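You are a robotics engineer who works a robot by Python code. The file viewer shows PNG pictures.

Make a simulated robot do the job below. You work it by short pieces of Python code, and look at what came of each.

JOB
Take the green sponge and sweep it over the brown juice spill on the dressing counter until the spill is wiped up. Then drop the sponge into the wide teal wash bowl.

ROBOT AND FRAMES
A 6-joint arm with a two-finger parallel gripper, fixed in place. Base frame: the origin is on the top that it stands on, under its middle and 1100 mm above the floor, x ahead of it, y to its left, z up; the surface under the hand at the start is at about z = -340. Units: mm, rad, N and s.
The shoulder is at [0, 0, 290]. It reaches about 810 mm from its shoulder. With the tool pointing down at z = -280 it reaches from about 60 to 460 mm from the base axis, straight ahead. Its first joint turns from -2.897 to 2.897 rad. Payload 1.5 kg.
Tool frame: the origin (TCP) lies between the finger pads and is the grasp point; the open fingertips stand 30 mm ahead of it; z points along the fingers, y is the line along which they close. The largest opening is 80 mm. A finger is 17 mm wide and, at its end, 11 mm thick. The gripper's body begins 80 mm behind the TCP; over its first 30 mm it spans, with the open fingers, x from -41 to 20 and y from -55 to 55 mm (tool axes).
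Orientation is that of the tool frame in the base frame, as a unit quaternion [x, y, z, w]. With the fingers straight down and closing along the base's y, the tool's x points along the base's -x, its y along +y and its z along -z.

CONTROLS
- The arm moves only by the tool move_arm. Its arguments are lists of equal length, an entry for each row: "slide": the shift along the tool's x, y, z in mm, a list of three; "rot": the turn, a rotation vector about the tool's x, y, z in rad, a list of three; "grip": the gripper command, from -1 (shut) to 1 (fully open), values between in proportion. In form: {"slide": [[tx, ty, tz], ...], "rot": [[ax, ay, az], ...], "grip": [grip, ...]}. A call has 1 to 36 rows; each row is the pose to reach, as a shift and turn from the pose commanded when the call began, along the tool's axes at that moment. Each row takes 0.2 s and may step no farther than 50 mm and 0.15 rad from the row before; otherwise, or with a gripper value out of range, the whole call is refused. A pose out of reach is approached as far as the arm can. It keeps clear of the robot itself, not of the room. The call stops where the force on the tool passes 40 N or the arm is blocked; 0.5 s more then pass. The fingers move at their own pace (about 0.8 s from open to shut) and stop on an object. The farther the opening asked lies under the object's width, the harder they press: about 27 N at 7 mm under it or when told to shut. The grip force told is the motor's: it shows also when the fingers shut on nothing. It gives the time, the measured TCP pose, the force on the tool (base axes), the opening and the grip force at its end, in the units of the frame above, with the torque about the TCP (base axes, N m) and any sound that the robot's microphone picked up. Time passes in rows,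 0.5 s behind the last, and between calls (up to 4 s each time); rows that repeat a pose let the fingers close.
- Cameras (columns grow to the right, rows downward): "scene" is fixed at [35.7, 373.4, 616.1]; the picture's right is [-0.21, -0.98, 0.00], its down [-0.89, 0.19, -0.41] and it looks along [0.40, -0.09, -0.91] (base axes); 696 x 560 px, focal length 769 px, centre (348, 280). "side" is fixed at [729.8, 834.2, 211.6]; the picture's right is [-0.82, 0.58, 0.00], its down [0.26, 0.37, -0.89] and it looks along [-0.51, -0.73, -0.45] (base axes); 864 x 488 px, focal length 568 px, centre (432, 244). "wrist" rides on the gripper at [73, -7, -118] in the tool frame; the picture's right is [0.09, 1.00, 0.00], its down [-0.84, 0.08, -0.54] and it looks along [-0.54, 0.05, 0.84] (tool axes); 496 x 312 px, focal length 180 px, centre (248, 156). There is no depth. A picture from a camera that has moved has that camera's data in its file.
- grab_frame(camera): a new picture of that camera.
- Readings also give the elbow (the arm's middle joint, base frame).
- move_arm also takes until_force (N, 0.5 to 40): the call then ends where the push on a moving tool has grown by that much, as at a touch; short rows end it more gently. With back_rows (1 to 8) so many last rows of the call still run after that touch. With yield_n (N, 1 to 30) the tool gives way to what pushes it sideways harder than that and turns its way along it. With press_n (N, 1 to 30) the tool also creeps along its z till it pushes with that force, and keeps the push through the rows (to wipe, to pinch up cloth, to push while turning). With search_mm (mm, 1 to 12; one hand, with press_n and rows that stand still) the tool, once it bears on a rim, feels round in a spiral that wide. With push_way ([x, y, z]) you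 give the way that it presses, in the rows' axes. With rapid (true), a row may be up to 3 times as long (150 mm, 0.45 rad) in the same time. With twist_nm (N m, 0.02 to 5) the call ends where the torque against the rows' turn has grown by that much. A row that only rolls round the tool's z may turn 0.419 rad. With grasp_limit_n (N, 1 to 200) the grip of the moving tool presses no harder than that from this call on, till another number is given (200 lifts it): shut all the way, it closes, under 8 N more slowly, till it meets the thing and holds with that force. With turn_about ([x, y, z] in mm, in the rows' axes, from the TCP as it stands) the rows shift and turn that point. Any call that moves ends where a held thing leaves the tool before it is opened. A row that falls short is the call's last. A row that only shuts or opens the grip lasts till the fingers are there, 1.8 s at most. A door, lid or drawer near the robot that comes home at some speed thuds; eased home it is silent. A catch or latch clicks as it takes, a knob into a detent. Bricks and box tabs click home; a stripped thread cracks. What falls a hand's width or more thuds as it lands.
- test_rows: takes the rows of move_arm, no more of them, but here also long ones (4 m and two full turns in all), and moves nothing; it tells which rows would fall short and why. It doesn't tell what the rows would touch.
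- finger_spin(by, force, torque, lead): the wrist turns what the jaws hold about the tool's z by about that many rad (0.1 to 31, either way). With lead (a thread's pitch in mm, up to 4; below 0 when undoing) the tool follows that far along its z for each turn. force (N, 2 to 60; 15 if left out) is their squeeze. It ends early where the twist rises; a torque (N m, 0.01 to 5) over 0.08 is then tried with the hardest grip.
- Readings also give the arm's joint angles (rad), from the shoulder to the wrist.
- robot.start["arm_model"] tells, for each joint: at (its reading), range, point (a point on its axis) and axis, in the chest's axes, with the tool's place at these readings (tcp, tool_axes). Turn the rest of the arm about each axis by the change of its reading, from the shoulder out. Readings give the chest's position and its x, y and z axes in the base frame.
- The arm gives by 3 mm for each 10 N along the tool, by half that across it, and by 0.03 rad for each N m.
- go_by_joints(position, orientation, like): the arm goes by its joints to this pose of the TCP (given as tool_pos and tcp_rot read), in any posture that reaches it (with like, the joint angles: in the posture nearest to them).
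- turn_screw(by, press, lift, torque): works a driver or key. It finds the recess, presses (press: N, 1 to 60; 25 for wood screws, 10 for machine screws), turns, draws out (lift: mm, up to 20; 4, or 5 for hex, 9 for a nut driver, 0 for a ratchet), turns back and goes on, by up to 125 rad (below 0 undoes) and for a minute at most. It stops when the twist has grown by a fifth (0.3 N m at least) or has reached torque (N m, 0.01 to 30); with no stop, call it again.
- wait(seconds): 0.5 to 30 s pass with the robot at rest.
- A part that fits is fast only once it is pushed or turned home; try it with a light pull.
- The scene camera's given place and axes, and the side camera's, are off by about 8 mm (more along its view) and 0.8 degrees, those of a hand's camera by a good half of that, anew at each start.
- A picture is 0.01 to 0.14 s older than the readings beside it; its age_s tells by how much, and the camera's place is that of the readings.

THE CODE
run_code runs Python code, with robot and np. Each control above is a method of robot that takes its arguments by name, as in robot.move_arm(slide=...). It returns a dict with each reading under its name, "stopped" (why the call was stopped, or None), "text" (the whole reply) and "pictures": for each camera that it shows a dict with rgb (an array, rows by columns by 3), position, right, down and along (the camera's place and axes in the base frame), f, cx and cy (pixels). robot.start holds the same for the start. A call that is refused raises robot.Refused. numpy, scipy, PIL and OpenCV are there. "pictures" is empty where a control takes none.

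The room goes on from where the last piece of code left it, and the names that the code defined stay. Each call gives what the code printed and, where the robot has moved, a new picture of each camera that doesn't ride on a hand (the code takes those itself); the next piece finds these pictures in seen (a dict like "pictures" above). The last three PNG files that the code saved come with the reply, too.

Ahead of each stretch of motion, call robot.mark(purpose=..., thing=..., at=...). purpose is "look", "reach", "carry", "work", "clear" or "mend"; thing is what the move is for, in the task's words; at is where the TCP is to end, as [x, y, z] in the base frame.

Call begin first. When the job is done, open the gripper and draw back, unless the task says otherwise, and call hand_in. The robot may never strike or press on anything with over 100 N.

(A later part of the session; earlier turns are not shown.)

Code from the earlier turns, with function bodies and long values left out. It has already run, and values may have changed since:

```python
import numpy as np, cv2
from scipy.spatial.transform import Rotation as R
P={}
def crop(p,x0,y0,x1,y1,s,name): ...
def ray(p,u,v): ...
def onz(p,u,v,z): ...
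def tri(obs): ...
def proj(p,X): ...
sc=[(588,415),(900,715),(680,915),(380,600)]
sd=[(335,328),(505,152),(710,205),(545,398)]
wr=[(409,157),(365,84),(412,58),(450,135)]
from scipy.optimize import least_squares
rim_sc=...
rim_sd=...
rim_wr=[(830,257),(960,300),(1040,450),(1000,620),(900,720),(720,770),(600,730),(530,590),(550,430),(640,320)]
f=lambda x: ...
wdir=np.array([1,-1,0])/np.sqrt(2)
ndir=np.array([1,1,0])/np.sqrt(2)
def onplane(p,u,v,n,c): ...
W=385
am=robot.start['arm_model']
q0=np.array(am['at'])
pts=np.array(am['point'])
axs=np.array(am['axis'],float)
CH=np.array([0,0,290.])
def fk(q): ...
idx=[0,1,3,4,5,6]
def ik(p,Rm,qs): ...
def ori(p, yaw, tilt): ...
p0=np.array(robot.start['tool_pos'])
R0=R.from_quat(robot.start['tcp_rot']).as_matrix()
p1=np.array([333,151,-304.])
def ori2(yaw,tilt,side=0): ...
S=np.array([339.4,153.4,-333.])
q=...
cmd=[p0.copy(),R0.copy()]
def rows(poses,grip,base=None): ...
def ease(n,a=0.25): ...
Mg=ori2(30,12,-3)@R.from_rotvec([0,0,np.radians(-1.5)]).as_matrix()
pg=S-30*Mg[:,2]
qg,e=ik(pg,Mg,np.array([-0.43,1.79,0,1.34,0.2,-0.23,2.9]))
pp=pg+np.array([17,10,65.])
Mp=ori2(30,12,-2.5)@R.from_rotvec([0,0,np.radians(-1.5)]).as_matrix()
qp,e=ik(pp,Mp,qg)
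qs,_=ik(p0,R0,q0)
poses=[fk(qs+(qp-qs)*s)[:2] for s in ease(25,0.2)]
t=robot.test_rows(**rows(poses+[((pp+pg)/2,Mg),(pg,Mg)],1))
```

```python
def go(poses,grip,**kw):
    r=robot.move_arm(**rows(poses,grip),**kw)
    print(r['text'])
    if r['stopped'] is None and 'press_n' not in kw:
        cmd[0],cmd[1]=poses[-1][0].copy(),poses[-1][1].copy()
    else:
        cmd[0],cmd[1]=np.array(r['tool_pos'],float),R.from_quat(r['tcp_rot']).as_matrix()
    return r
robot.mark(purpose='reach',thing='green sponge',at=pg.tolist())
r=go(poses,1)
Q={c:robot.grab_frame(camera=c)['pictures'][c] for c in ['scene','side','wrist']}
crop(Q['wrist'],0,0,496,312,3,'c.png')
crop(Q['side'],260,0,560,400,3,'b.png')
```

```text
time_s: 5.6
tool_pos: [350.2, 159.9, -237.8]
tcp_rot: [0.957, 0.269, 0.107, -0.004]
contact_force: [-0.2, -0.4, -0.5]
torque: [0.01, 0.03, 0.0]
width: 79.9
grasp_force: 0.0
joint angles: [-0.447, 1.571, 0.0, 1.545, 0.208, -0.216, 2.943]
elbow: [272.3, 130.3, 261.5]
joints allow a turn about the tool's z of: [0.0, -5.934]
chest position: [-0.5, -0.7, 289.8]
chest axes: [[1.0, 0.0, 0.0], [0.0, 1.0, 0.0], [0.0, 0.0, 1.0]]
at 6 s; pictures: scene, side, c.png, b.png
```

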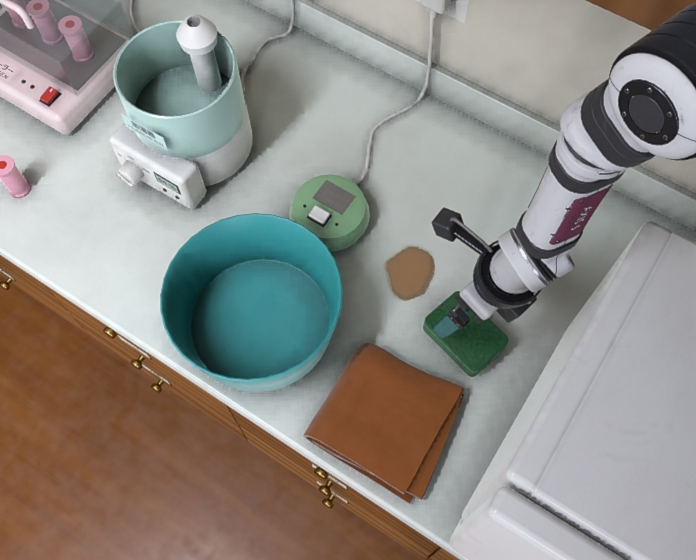

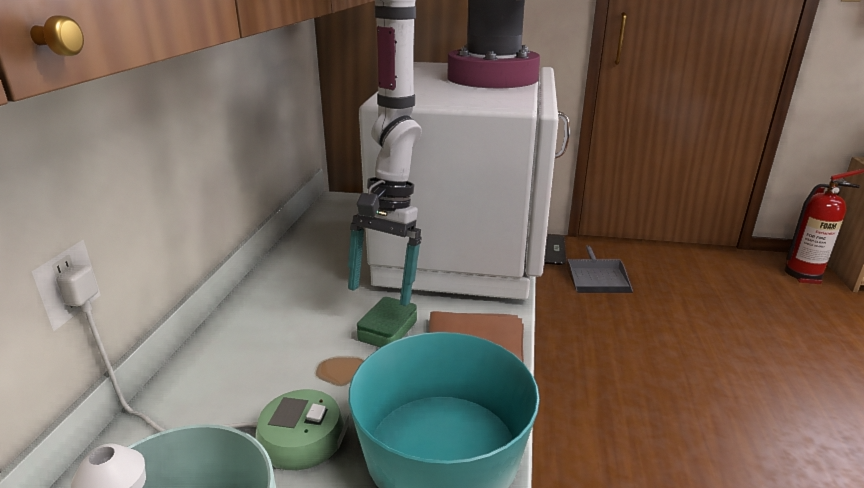

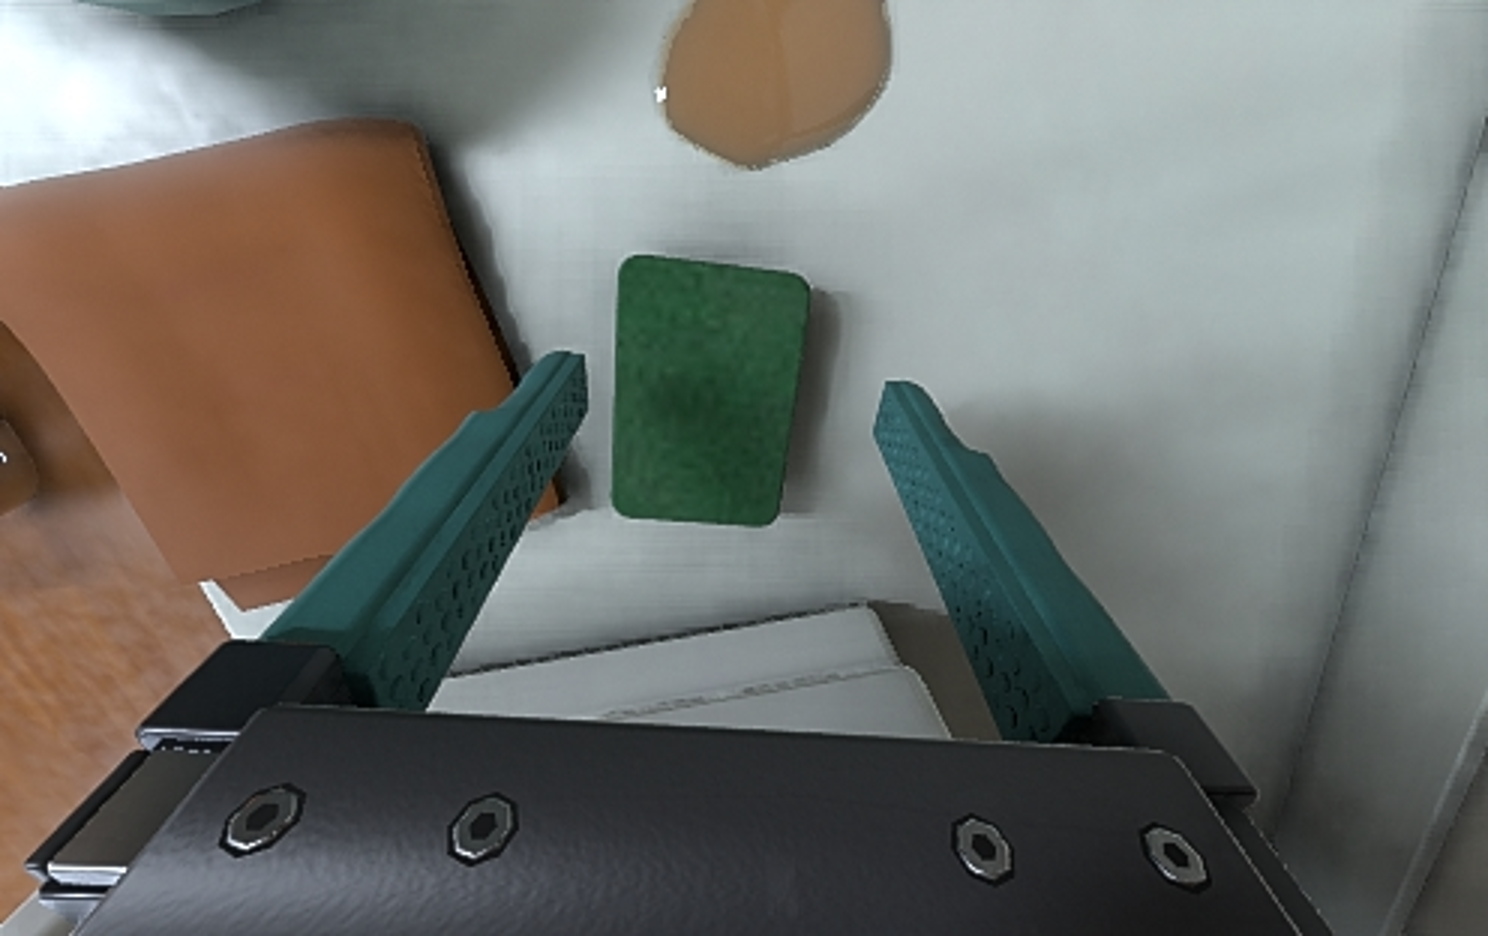

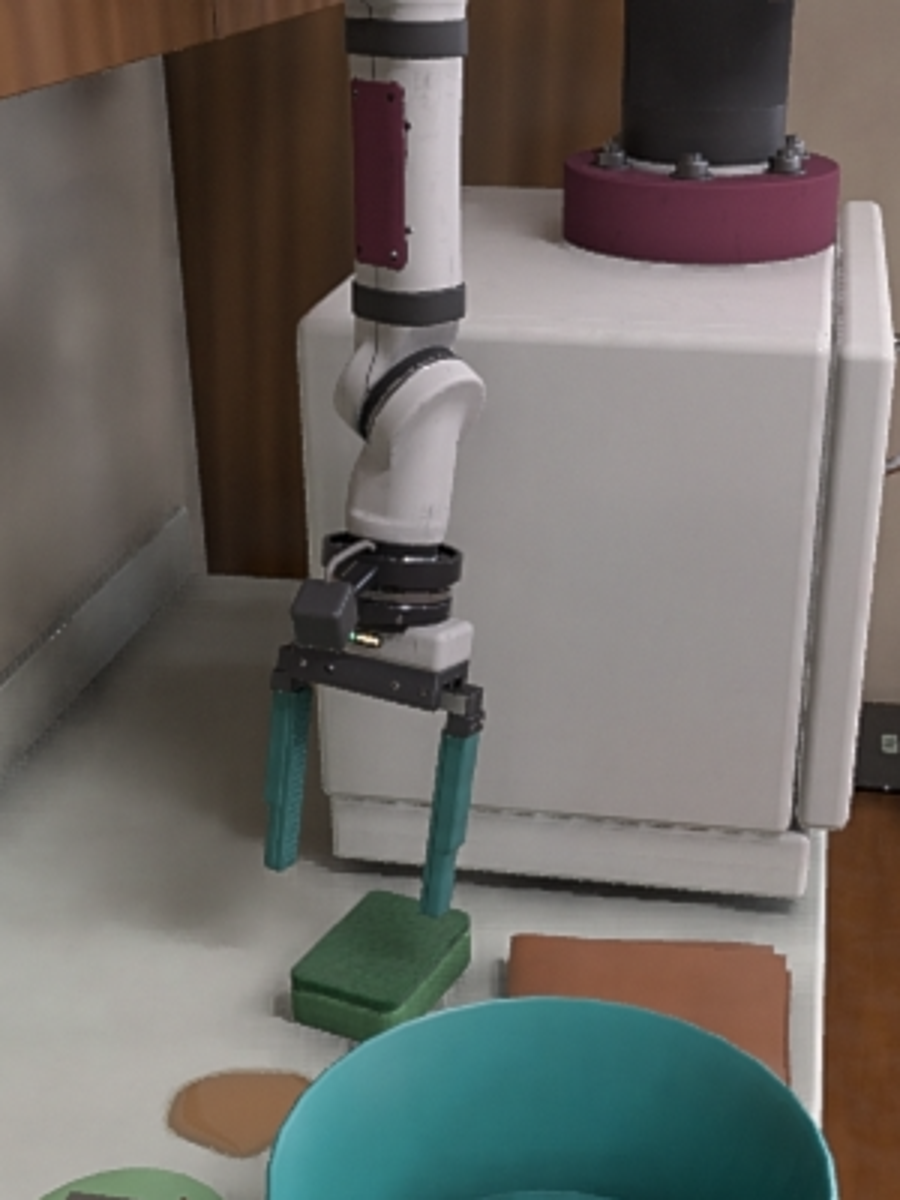

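```python
w2=[(812,274),(777,529),(610,516),(619,252)]
C4=[]
for a,b,c,d in zip(sc,sd,wr,w2):
    A=(P['scene'],360+a[0]/6,220+a[1]/6);B=(P['side'],300+b[0]/6,270+b[1]/6);C=(P['wrist'],c[0]/2,c[1]/2);D=(Q['wrist'],d[0]/3,d[1]/3)
    print(tri([A,B,C,D]),onz(*D,-315),onz(*D,-310));C4.append(onz(*D,-314))
C4=np.array(C4);print(C4.mean(0),[np.linalg.norm(C4[i]-C4[i-1]) for i in range(4)])
v=C4[0]-C4[1]+C4[3]-C4[2];print(np.degrees(np.arctan2(v[1],v[0])))
pt=np.array(r['tool_pos']);Mt=R.from_quat(r['tcp_rot']).as_matrix()
for sy in (-1,1):
    for sx in (8.5,-8.5):
        X=pt+Mt@[sx,40*sy,30];print(X,'wrist',proj(Q['wrist'],X)*3,'side',(proj(Q['side'],X)-[330,260])*8,'scene',(proj(Q['scene'],X)-[410,190])*5)
print('spill',[onz(Q['wrist'],u/3,v/3,-341) for u,v in [(750,168),(665,115),(660,60),(690,0),(885,0),(890,60),(850,125)]])
print('fridge foot',[onz(Q['wrist'],u/3,v/3,-341)@ndir for u,v in [(440,675),(868,602)]])
crop(Q['side'],330,260,450,360,8,'b.png');crop(Q['scene'],410,190,660,390,5,'a.png')
```

```text
(array([ 398.28,  153.42, -313.08]), [6.9, 1.0, 4.7, 8.8]) [ 402.39  160.99 -315.  ] [ 401.93  161.82 -310.  ]
(array([ 314.18,  102.43, -314.34]), [5.0, 1.1, 5.3, 6.3]) [ 313.42  108.87 -315.  ] [ 315.14  110.97 -310.  ]
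(array([ 281.79,  163.28, -310.86]), [5.3, 3.0, 5.3, 7.3]) [ 279.12  170.12 -315.  ] [ 281.67  170.72 -310.  ]
(array([ 365.67,  210.62, -312.59]), [8.6, 3.1, 5.8, 9.7]) [ 368.1   220.29 -315.  ] [ 368.48  219.67 -310.  ]
[ 340.97  165.22 -314.  ] [np.float64(68.16461724070487), np.float64(102.60727509885218), np.float64(69.8588515083296), np.float64(101.64608899880363)]
29.89308189616442
[ 342.72  200.44 -267.35] wrist [607.51 370.61] side [559.85 337.67] scene [114.   673.01]
[ 328.57  191.69 -270.87] wrist [610.09 422.87] side [597.39 310.28] scene [161.86 723.91]
[ 383.99  132.02 -263.36] wrist [881.65 393.67] side [199.59 232.75] scene [337.96 462.3 ]
[ 369.84  123.28 -266.87] wrist [869.25 443.49] side [242.  207.9] scene [385.29 511.83]
spill [array([ 420.26,  199.5 , -341.  ]), array([ 415.44,  234.42, -341.  ]), array([ 428.29,  244.92, -341.  ]), array([ 448.8,  246.1, -341. ]), array([ 490.12,  192.33, -341.  ]), array([ 478.21,  179.3 , -341.  ]), array([ 453.99,  177.93, -341.  ])]
fridge foot [np.float64(234.00055628948203), np.float64(233.79626833701946)]
at 6 s; pictures: b.png, a.png
```

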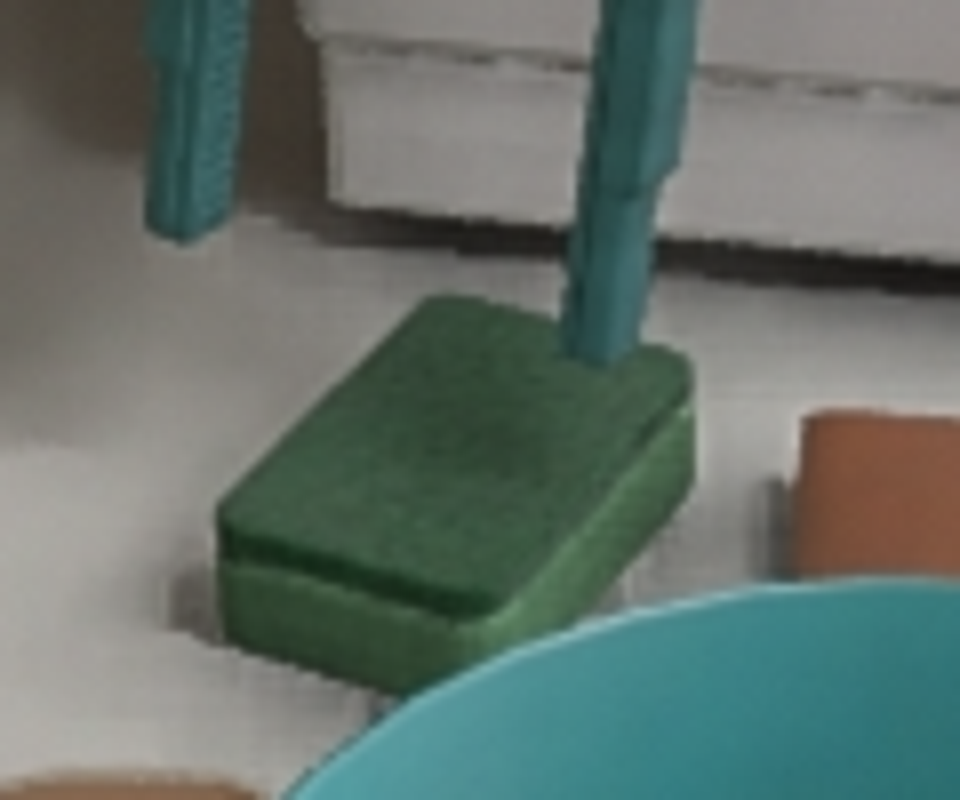

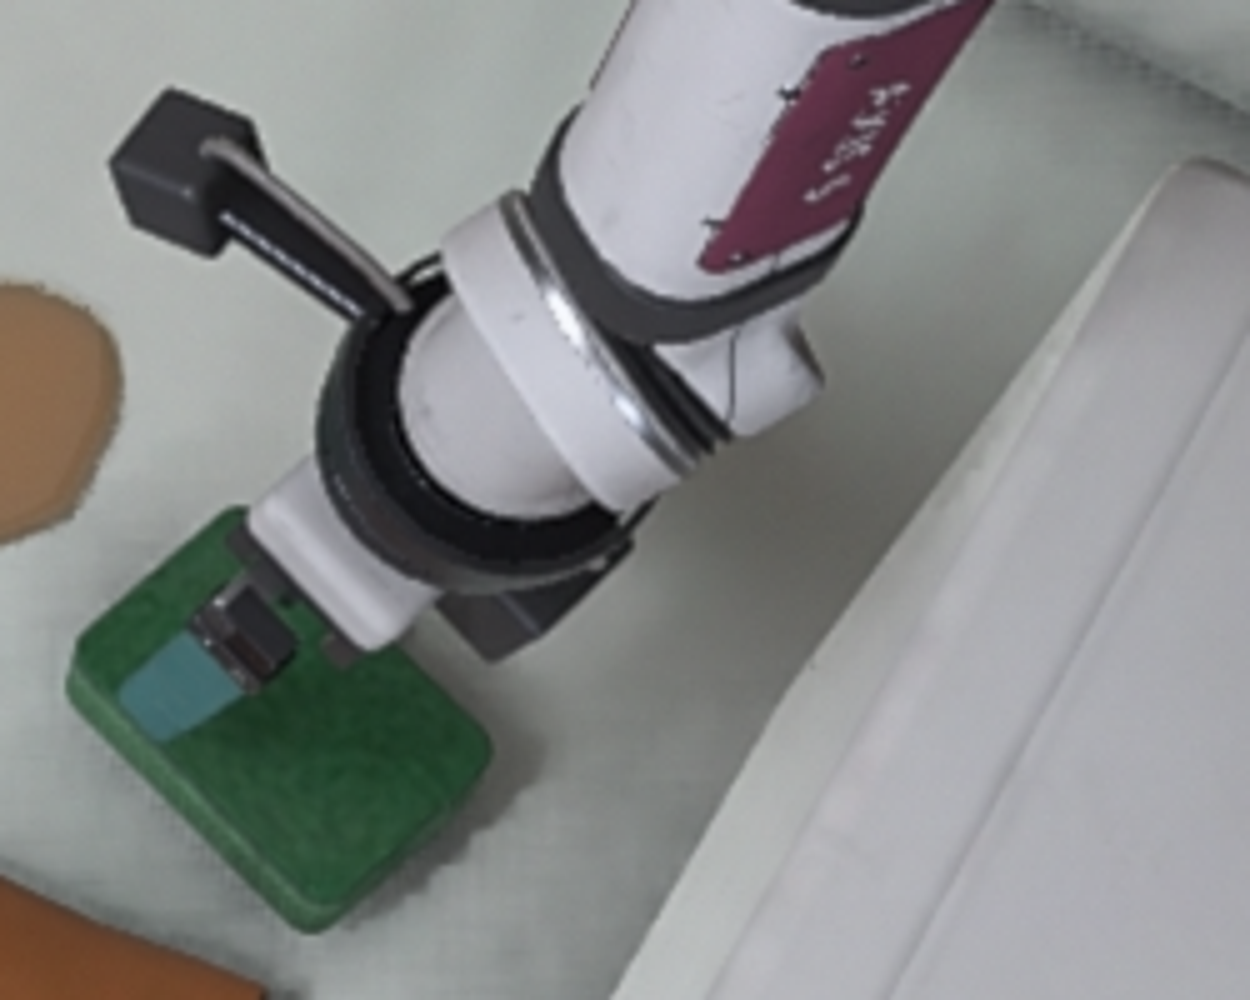

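```python
crop(Q['wrist'],170,70,330,190,8,'a.png')
crop(P['scene'],305,110,475,190,8,'b.png')
crop(P['side'],365,30,465,90,10,'c.png')
```

```text
at 6 s; pictures: a.png, b.png, c.png
```

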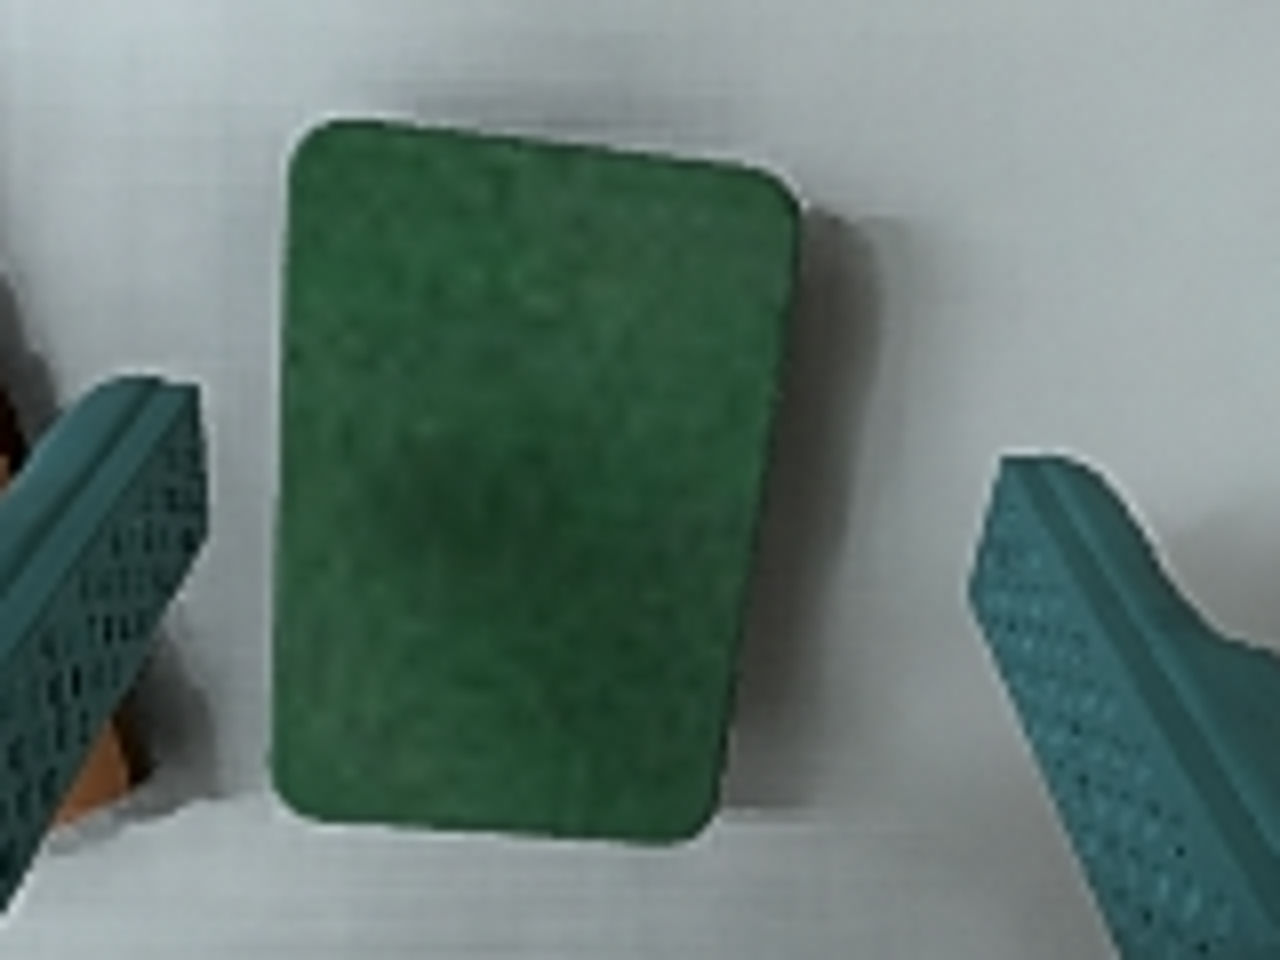

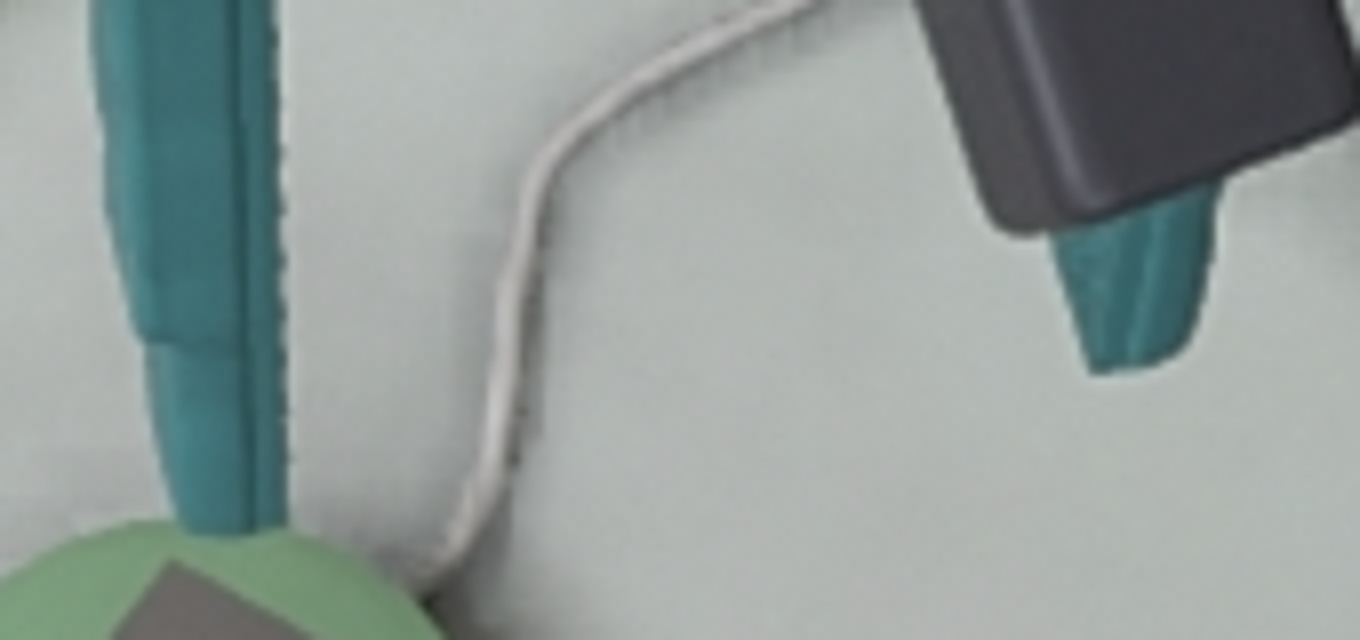

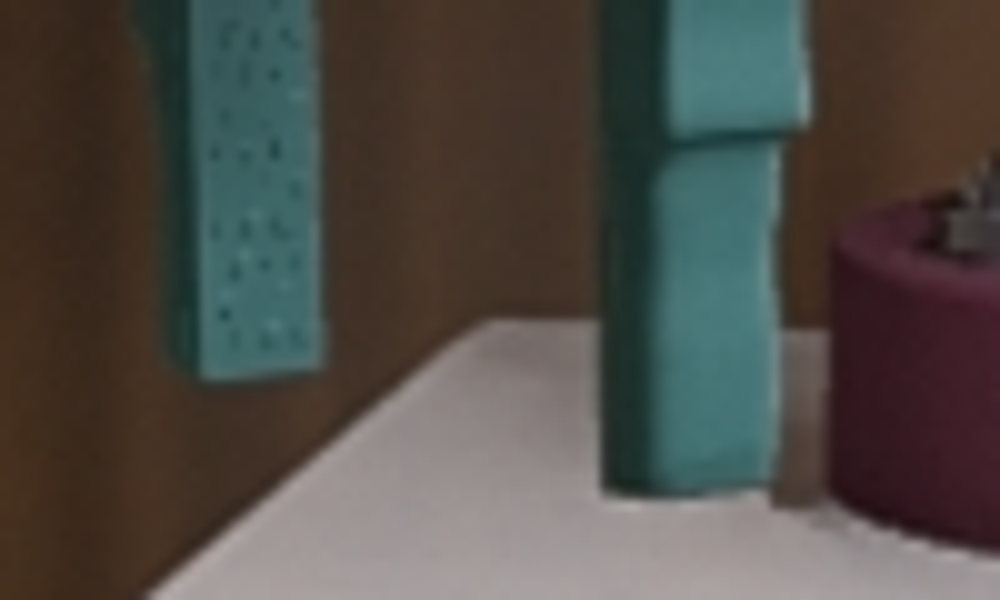

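```python
def adj(p,x,k=0):
    B=np.c_[p['right'],p['down'],p['along']];q=dict(p);q['position']=p['position']+B@x[:3]
    B2=B@R.from_rotvec(x[3:6]).as_matrix();q['right'],q['down'],q['along']=B2.T;q['k']=k;return q
def projk(p,X):
    d=np.array(X,float)-p['position'];z=d@p['along'];n=np.array([d@p['right'],d@p['down']])/z
    return np.array([p['cx'],p['cy']])+p['f']*n*(1+p.get('k',0)*(n@n))
w2=[(170+u/8,70+v/8) for u,v in [(805,173),(716,848),(270,818),(291,113)]]
w1=[(170+u/6,10+v/6) for u,v in [(198,410),(80,190),(218,113),(328,342)]]
def unpack(x):
    return dict(sc=adj(P['scene'],x[0:6]),sd=adj(P['side'],x[6:12]),w1=adj(P['wrist'],x[12:18],x[18]),w2=adj(Q['wrist'],x[12:18],x[18]))
free=[([537,307,-299],dict(sc=(140+718/4,150+258/4),sd=(240+305/4,310+408/4),w1=(170+503/6,10+725/6))),
      ([510,285,-305],dict(sc=(140+787/4,150+297/4),sd=(240+324/4,310+363/4),w1=(170+468/6,10+690/6))),
      ([550,320,-305],dict(sc=(140+658/4,150+223/4),sd=(240+264/4,310+484/4),w1=(170+528/6,10+758/6))),
      ([270,175,-326],dict(sc=(360+618/6,220+1005/6),sd=(300+785/6,270+248/6),w1=(170+260/6,10+72/6),w2=(170+135/8,70+790/8))),
      ([304,36,-335],dict(sd=(300+427/6,270+92/6),w2=(868/3,603/3),w1=(304/2,68/2)))]
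def res(x):
    c=unpack(x);o=[]
    o+=list(x[0:3]/[6,6,10])+list(x[3:6]/0.01)+list(x[6:9]/[6,6,10])+list(x[9:12]/0.01)+list(x[12:15]/[4,4,7])+list(x[15:18]/0.007)+[x[18]/0.02]
    cx,cy,cz,a,L,Wd=x[19:25];u=np.array([np.cos(a),np.sin(a),0]);v=np.array([-np.sin(a),np.cos(a),0])
    g=x[25];o.append((g-40)/1.0)
    for i,(su,sv) in enumerate([(1,-1),(-1,-1),(-1,1),(1,1)]):
        X=np.array([cx,cy,cz])+su*L/2*u+sv*Wd/2*v
        o+=list((projk(c['sc'],X)-[360+sc[i][0]/6,220+sc[i][1]/6])/0.8)+list((projk(c['sd'],X)-[300+sd[i][0]/6,270+sd[i][1]/6])/0.8)
        o+=list((projk(c['w1'],X)-w1[i])/0.7)+list((projk(c['w2'],X)-w2[i])/0.6)
    for cam,(pp_,MM),t,uv in [('w2',(pt,Mt),(8.5,-g),(170+197/8,70+385/8)),('w2',(pt,Mt),(-8.5,-g),(170+209/8,70+535/8)),('w2',(pt,Mt),(8.5,g),(170+1003/8,70+457/8)),('w2',(pt,Mt),(-8.5,g),(170+967/8,70+597/8)),
        ('sc',(p0,R0),(8.5,g),(305+288/8,110+527/8)),('sc',(p0,R0),(8.5,-g),(305+1090/8,110+376/8)),
        ('sd',(p0,R0),(-8.5,-g),(385,68.2)),('sd',(p0,R0),(8.5,-g),(397.5,67.0)),('sd',(p0,R0),(-8.5,g),(425.2,79.3)),
        ('sd',(pt,Mt),(8.5,g),(330+195/8,260+243/8)),('sd',(pt,Mt),(-8.5,g),(330+234/8,260+218/8)),('sd',(pt,Mt),(8.5,-g),(330+560/8,260+354/8))]:
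        o+=list((projk(c[cam],pp_+MM@[t[0],t[1],30])-uv)/(0.5 if cam=='w2' else 1.0))
    for j,(X0,ob) in enumerate(free):
        for cam,uv in ob.items(): o+=list((projk(c[cam],x[26+3*j:29+3*j])-uv)/(0.8 if j<3 else 1.5))
    return np.array(o)
x0=np.r_[np.zeros(19),340,158,-314,0.52,96,66,40,np.concatenate([f_[0] for f_ in free])]
s=least_squares(res,x0,x_scale='jac');x=s.x
sig=np.sqrt(np.diag(np.linalg.inv(s.jac.T@s.jac)))
np.set_printoptions(precision=3,suppress=True)
print(x[:19]);print('sponge',x[19:26],sig[19:26]);print(x[26:].reshape(-1,3));print(np.round(s.fun,1))
CAM=unpack(x);XC=x.copy()
np.set_printoptions(precision=1,suppress=True)
print('sponge bottom',onplane(CAM['sd'],330+226/8,260+640/8,np.array([np.cos(x[22]),np.sin(x[22]),0]),x[19]*np.cos(x[22])+x[20]*np.sin(x[22])+x[23]/2-3))
print('fridge',[onz(CAM['sc'],u,v,0)@ndir for u,v in [(646,223),(508,475)]])
for z in (-337,-341):
  print([onz(CAM['sc'],360+a[0]/6,220+a[1]/6,z)[:2] for a in [(155,265),(305,155),(420,200),(450,290),(385,440),(270,485),(195,420)]])
  print([onz(CAM['w2'],u/3,v/3,z)[:2] for u,v in [(750,168),(665,115),(660,60),(690,0),(885,0),(890,60),(850,125)]])
  print([onz(CAM['sd'],300+a[0]/6,270+a[1]/6,z)[:2] for a in [(95,610),(240,695),(230,520),(350,525)]])
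```

```text
[-2.999  2.272 -0.042 -0.    -0.005 -0.003  1.11  -1.757  6.851  0.
 -0.001  0.     1.704  2.463 10.505  0.001  0.005  0.001  0.001]
sponge [ 341.303  160.987 -309.008    0.522   94.068   64.584   41.07 ] [0.412 0.417 1.367 0.005 0.837 0.653 0.363]
[[ 536.178  313.106 -293.126]
 [ 520.285  292.64  -298.873]
 [ 557.397  329.685 -298.995]
 [ 270.92   182.606 -319.314]
 [ 302.25    35.568 -331.051]]
[-0.5  0.4 -0.  -0.  -0.5 -0.3  0.2 -0.3  0.7  0.  -0.1  0.   0.4  0.6
  1.5  0.2  0.7  0.1  0.1  1.1 -0.5 -0.1 -0.7  0.2  0.6 -0.2  1.2  0.6
  0.2  0.5  0.4  0.5  0.1 -0.1 -0.8 -0.8  1.6 -0.4  0.2  0.4 -1.2 -0.2
 -0.1 -0.7 -1.5 -0.2  0.8 -1.5 -1.   0.8 -0.6  0.2  0.2  0.1 -0.1  0.6
 -0.1 -0.6 -0.1  0.3  0.1 -0.3 -0.2  0.5  0.3  0.2  0.1 -0.1 -0.2  0.1
 -0.9  0.  -0.4  0.   0.  -0.2 -0.   0.2 -0.2 -0.1  0.2 -0.   0.1 -0.2
  0.1  0.1  0.  -0.2  0.2 -0.2  0.2  0.1  0.3  0.1  0.1  0.   0.2  0.3
 -0.1  0.7 -0.1  0.3 -0.2  0.4  1.6  0.6  2.6 -1.6]
sponge bottom [ 394.9  156.2 -340. ]
fridge [np.float64(247.63542333011358), np.float64(245.82282924277948)]
[array([465.6, 236. ]), array([485.7, 195.8]), array([469. , 172.8]), array([445.5, 171.8]), array([412.6, 195.4]), array([407.3, 223.2]), array([426.2, 235.9])]
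[array([415.5, 193.1]), array([410.9, 226.1]), array([423.1, 236. ]), array([442.4, 237.2]), array([481.7, 186.4]), array([470.4, 174.1]), array([447.5, 172.7])]
[array([484.7, 191.9]), array([469.8, 240.1]), array([441.7, 179.4]), array([417.8, 198.8])]
[array([467.4, 235.4]), array([487.6, 195.1]), array([470.8, 171.9]), array([447.2, 170.9]), array([414.1, 194.6]), array([408.9, 222.5]), array([427.8, 235.3])]
[array([416.2, 193.2]), array([411.5, 226.8]), array([423.8, 236.9]), array([443.6, 238. ]), array([483.6, 186.3]), array([472.1, 173.8]), array([448.7, 172.4])]
[array([482.9, 187.2]), array([467.9, 235.8]), array([439.6, 174.7]), array([415.5, 194.2])]
at 6 s; pictures: none, as the robot has not moved
```

```python
from scipy.spatial.transform import Slerp
def sl(A,B,s): return A@R.from_rotvec(R.from_matrix(A.T@B).as_rotvec()*s).as_matrix()
S=np.array([340.3,161.2,-328.5]);pg=S-30*Mg[:,2]
u=np.array([np.cos(.522),np.sin(.522),0]);v=np.array([-u[1],u[0],0])
d=pg-cmd[0];lat=(d@v)*v
poses=[(cmd[0]+(d-lat)*s+lat*min(1,s/0.55),sl(cmd[1],Mg,s)) for s in ease(7,0.35)]
print(pg,robot.test_rows(**rows(poses,1))['text'])
robot.mark(purpose='reach',thing='green sponge',at=pg.tolist())
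r=go(poses+[poses[-1]],[1]*7+[-1],grasp_limit_n=20)
Q2={c:robot.grab_frame(camera=c)['pictures'][c] for c in ['scene','side','wrist']}
crop(Q2['wrist'],0,0,496,312,3,'c.png')
crop(Q2['side'],300,200,480,400,5,'b.png')
```

```text
[ 334.1  159.4 -299.2] every row is in reach
time_s: 10.0
tool_pos: [334.2, 157.8, -298.4]
tcp_rot: [0.957, 0.269, 0.108, -0.001]
contact_force: [-1.0, -0.1, 1.8]
torque: [-0.07, -0.02, -0.02]
width: 28.1
grasp_force: 13.6
joint angles: [-0.463, 1.773, 0.0, 1.351, 0.248, -0.229, 2.925]
elbow: [260.3, 128.9, 202.7]
joints allow a turn about the tool's z of: [0.175, -5.934]
chest position: [-0.5, -0.7, 289.8]
chest axes: [[1.0, 0.0, 0.0], [0.0, 1.0, 0.0], [0.0, 0.0, 1.0]]
at 10 s; pictures: scene, side, c.png, b.png
```

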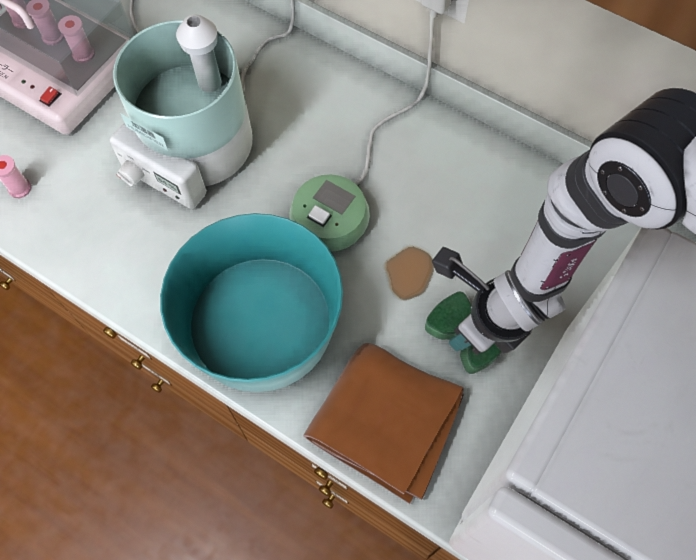

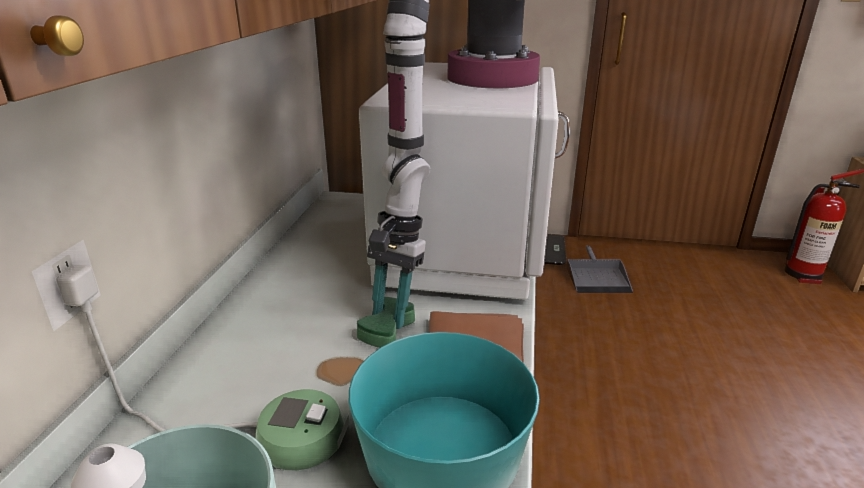

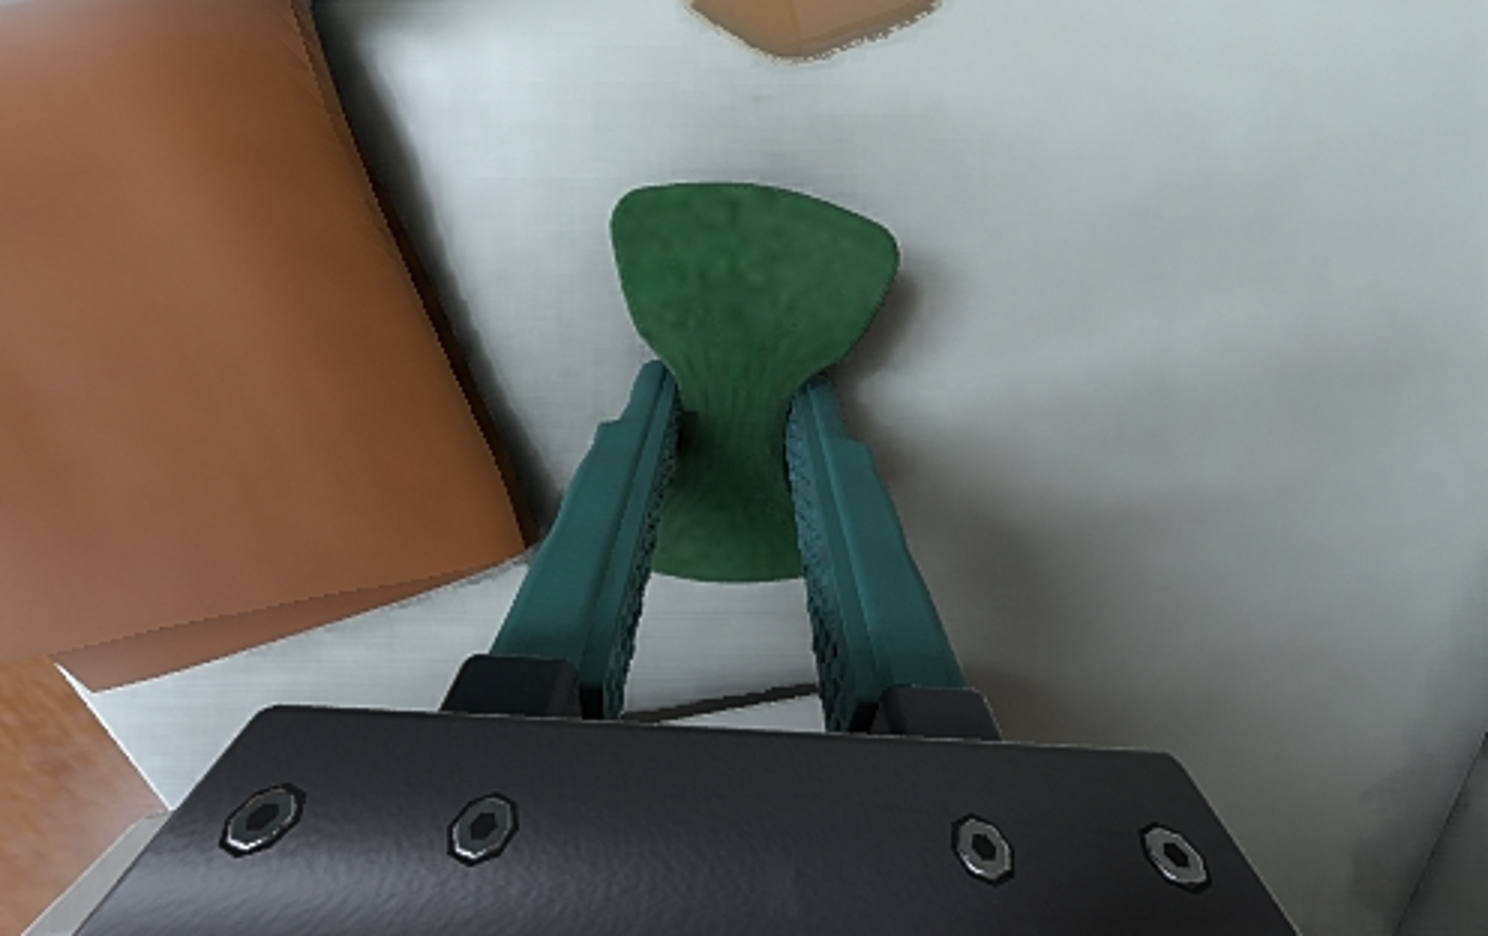

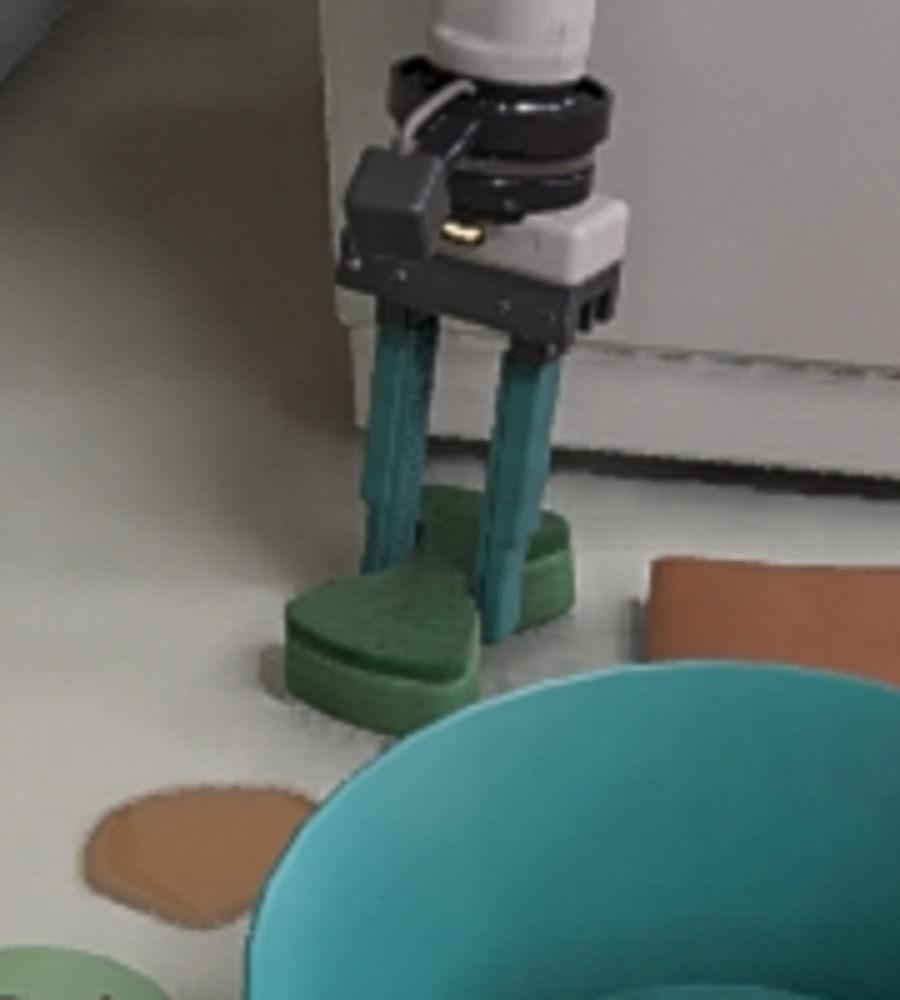

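```python
np.set_printoptions(precision=2,suppress=True)
obs=[(CAM['sc'],140+u/4,150+v/4) for u,v in rim_sc]+[(CAM['sd'],240+u/4,310+v/4) for u,v in rim_sd]+[(CAM['w1'],170+u/6,10+v/6) for u,v in rim_wr]
s=least_squares(lambda x:[np.linalg.norm(onz(*o,x[2])[:2]-x[:2])-x[3] for o in obs],[400,400,-230,110]);BOWL=s.x;print('bowl',s.x,np.abs(s.fun).max())
def wp(az,r_=488,z=-329,tilt=13,side=-1,yaw=None):
    if yaw is None: yaw=29+(az-16.5)*0.7
    M=ori2(yaw,tilt,side);a=np.radians(az)
    return np.array([r_*np.cos(a),r_*np.sin(a),z])-30*M[:,2],M
q=np.array([-0.3,2.0,0,.6,0,0.4,2.7])
for az in (16.5,20,25,30):
    p,M=wp(az,z=-334);q,e=ik(p,M,q);tip=p+30*M[:,2];y=np.radians(29+(az-16.5)*0.7)
    cs=[tip[:2]+a*47*np.array([np.cos(y),np.sin(y)])+b*33*np.array([-np.sin(y),np.cos(y)]) for a in(-1,1) for b in(-1,1)]
    print(az,p,q,'bowl',min(np.linalg.norm(c-BOWL[:2]) for c in cs).round())
qa,_=ik(cmd[0],cmd[1],np.array(r['joint angles']));pe,Me=wp(16.5,z=-327.5);qe,_=ik(pe,Me,q);print(qa,qe)
def ik4(p,M,j4,qs):
    def f(x):
        q=np.zeros(7);q[idx]=x;a,b,_=fk(q)
        return np.r_[a-p,np.array([30,200,200])*R.from_matrix(M.T@b).as_rotvec(),30*(q[4]-j4)]
    s=least_squares(f,qs[idx]);q=np.zeros(7);q[idx]=s.x;return q
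def bez(Ps,s):
    Ps=[np.array(p,float) for p in Ps]
    while len(Ps)>1: Ps=[a+(b-a)*s for a,b in zip(Ps[:-1],Ps[1:])]
    return Ps[0]
carry=[];q=qa
for s in ease(12,0.25):
    p=bez([cmd[0],cmd[0]+[8,3,42],pe+[-8,0,42],pe],s);h=3*s*s-2*s**3
    q=ik4(p,sl(cmd[1],Me,h),qa[4]+(qe[4]-qa[4])*h,q);carry.append(fk(q)[:2]);print(p,q,carry[-1][1][:,2])
print(robot.test_rows(**rows(carry+[wp(a,z=-337) for a in (16.5,20,25,30)],-0.05))['text'])
```

```text
bowl [ 417.72  417.23 -240.56  110.33] 2.6276669474545287
16.5 [ 461.75  135.79 -304.77] [-0.27  2.    0.    0.6   0.02  0.37  2.71] bowl 239.0
20 [ 452.54  163.83 -304.77] [-0.33  2.    0.    0.61  0.01  0.37  2.74] bowl 208.0
25 [ 436.45  202.8  -304.77] [-0.42  1.99  0.    0.61 -0.01  0.36  2.79] bowl 163.0
30 [ 417.01  240.21 -304.77] [-0.51  1.99  0.    0.61 -0.03  0.36  2.84] bowl 120.0
[-0.47  1.77  0.    1.35  0.27 -0.23  2.91] [-0.27  1.95  0.    0.67  0.04  0.34  2.71]
[ 334.7   159.59 -296.79] [-0.47  1.77  0.    1.36  0.27 -0.23  2.91] [ 0.21  0.06 -0.98]
[ 337.64  159.64 -290.34] [-0.47  1.74  0.    1.38  0.26 -0.23  2.91] [ 0.21  0.06 -0.98]
[ 346.1   158.69 -281.39] [-0.45  1.72  0.    1.39  0.25 -0.21  2.9 ] [ 0.21  0.06 -0.98]
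[ 360.75  156.21 -273.59] [-0.42  1.69  0.    1.37  0.22 -0.17  2.89] [ 0.21  0.06 -0.98]
[ 378.76  152.7  -268.86] [-0.39  1.69  0.    1.33  0.19 -0.11  2.87] [ 0.21  0.07 -0.98]
[ 398.43  148.64 -267.23] [-0.36  1.7   0.    1.25  0.15 -0.04  2.84] [ 0.21  0.07 -0.98]
[ 418.06  144.47 -268.71] [-0.33  1.73  0.    1.16  0.12  0.04  2.82] [ 0.21  0.08 -0.98]
[ 435.95  140.66 -273.32] [-0.31  1.77  0.    1.04  0.08  0.12  2.8 ] [ 0.21  0.08 -0.97]
[ 450.38  137.69 -281.07] [-0.29  1.83  0.    0.9   0.06  0.21  2.77] [ 0.21  0.08 -0.97]
[ 458.47  136.18 -289.84] [-0.28  1.9   0.    0.78  0.04  0.28  2.73] [ 0.21  0.09 -0.97]
[ 461.23  135.81 -296.1 ] [-0.27  1.94  0.    0.7   0.04  0.32  2.71] [ 0.21  0.09 -0.97]
[ 461.75  135.79 -298.27] [-0.27  1.95  0.    0.67  0.04  0.34  2.71] [ 0.21  0.09 -0.97]
every row is in reach
at 10 s; pictures: scene, side
```

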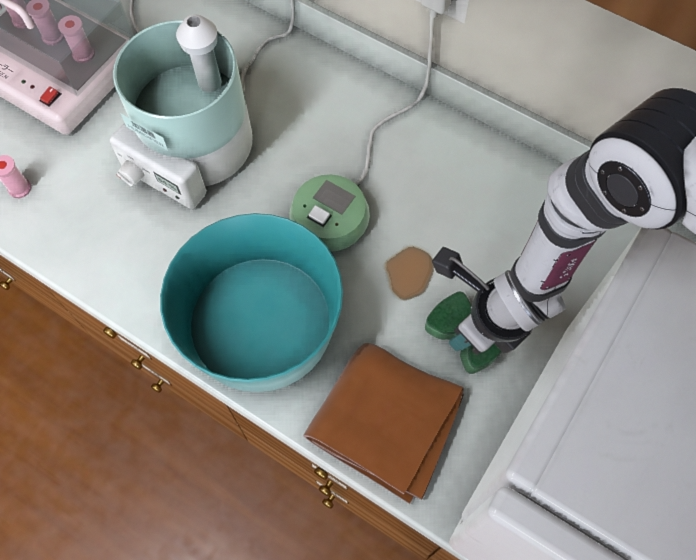

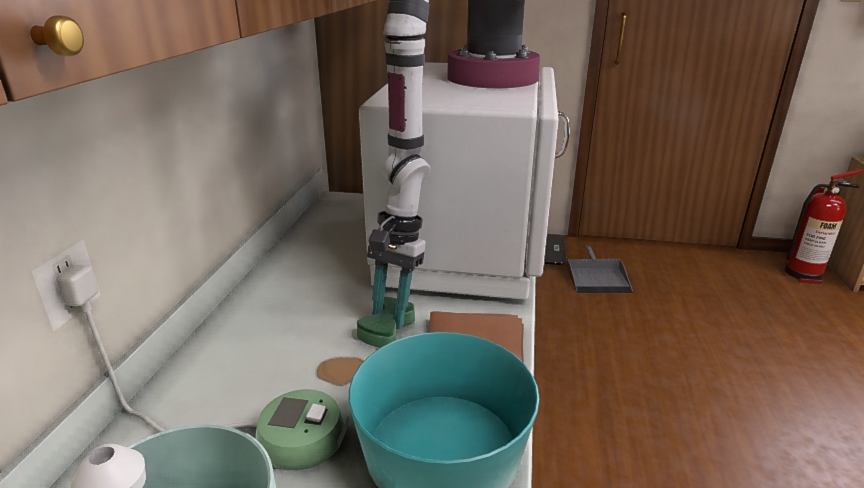

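```python
G=-0.1
robot.mark(purpose='carry',thing='green sponge',at=pe.tolist())
r=go(carry,G)
def look():
    global Q2
    Q2={c:robot.grab_frame(camera=c)['pictures'][c] for c in ['scene','side','wrist']}
    crop(Q2['wrist'],0,0,496,312,3,'c.png')
    crop(Q2['side'],250,240,430,420,5,'b.png')
    crop(Q2['scene'],330,180,520,360,5,'a.png')
look()
```

```text
time_s: 12.7
tool_pos: [461.1, 134.7, -297.4]
tcp_rot: [0.961, 0.251, 0.112, -0.018]
contact_force: [0.1, 0.2, 0.9]
torque: [0.0, 0.05, 0.02]
width: 38.5
grasp_force: 7.3
joint angles: [-0.269, 1.948, 0.0, 0.686, 0.033, 0.328, 2.71]
elbow: [259.6, 71.2, 150.5]
joints allow a turn about the tool's z of: [0.349, -5.76]
chest position: [-0.5, -0.7, 289.8]
chest axes: [[1.0, 0.0, 0.0], [0.0, 1.0, 0.0], [0.0, 0.0, 1.0]]
at 13 s; pictures: scene, side, c.png, b.png, a.png
```

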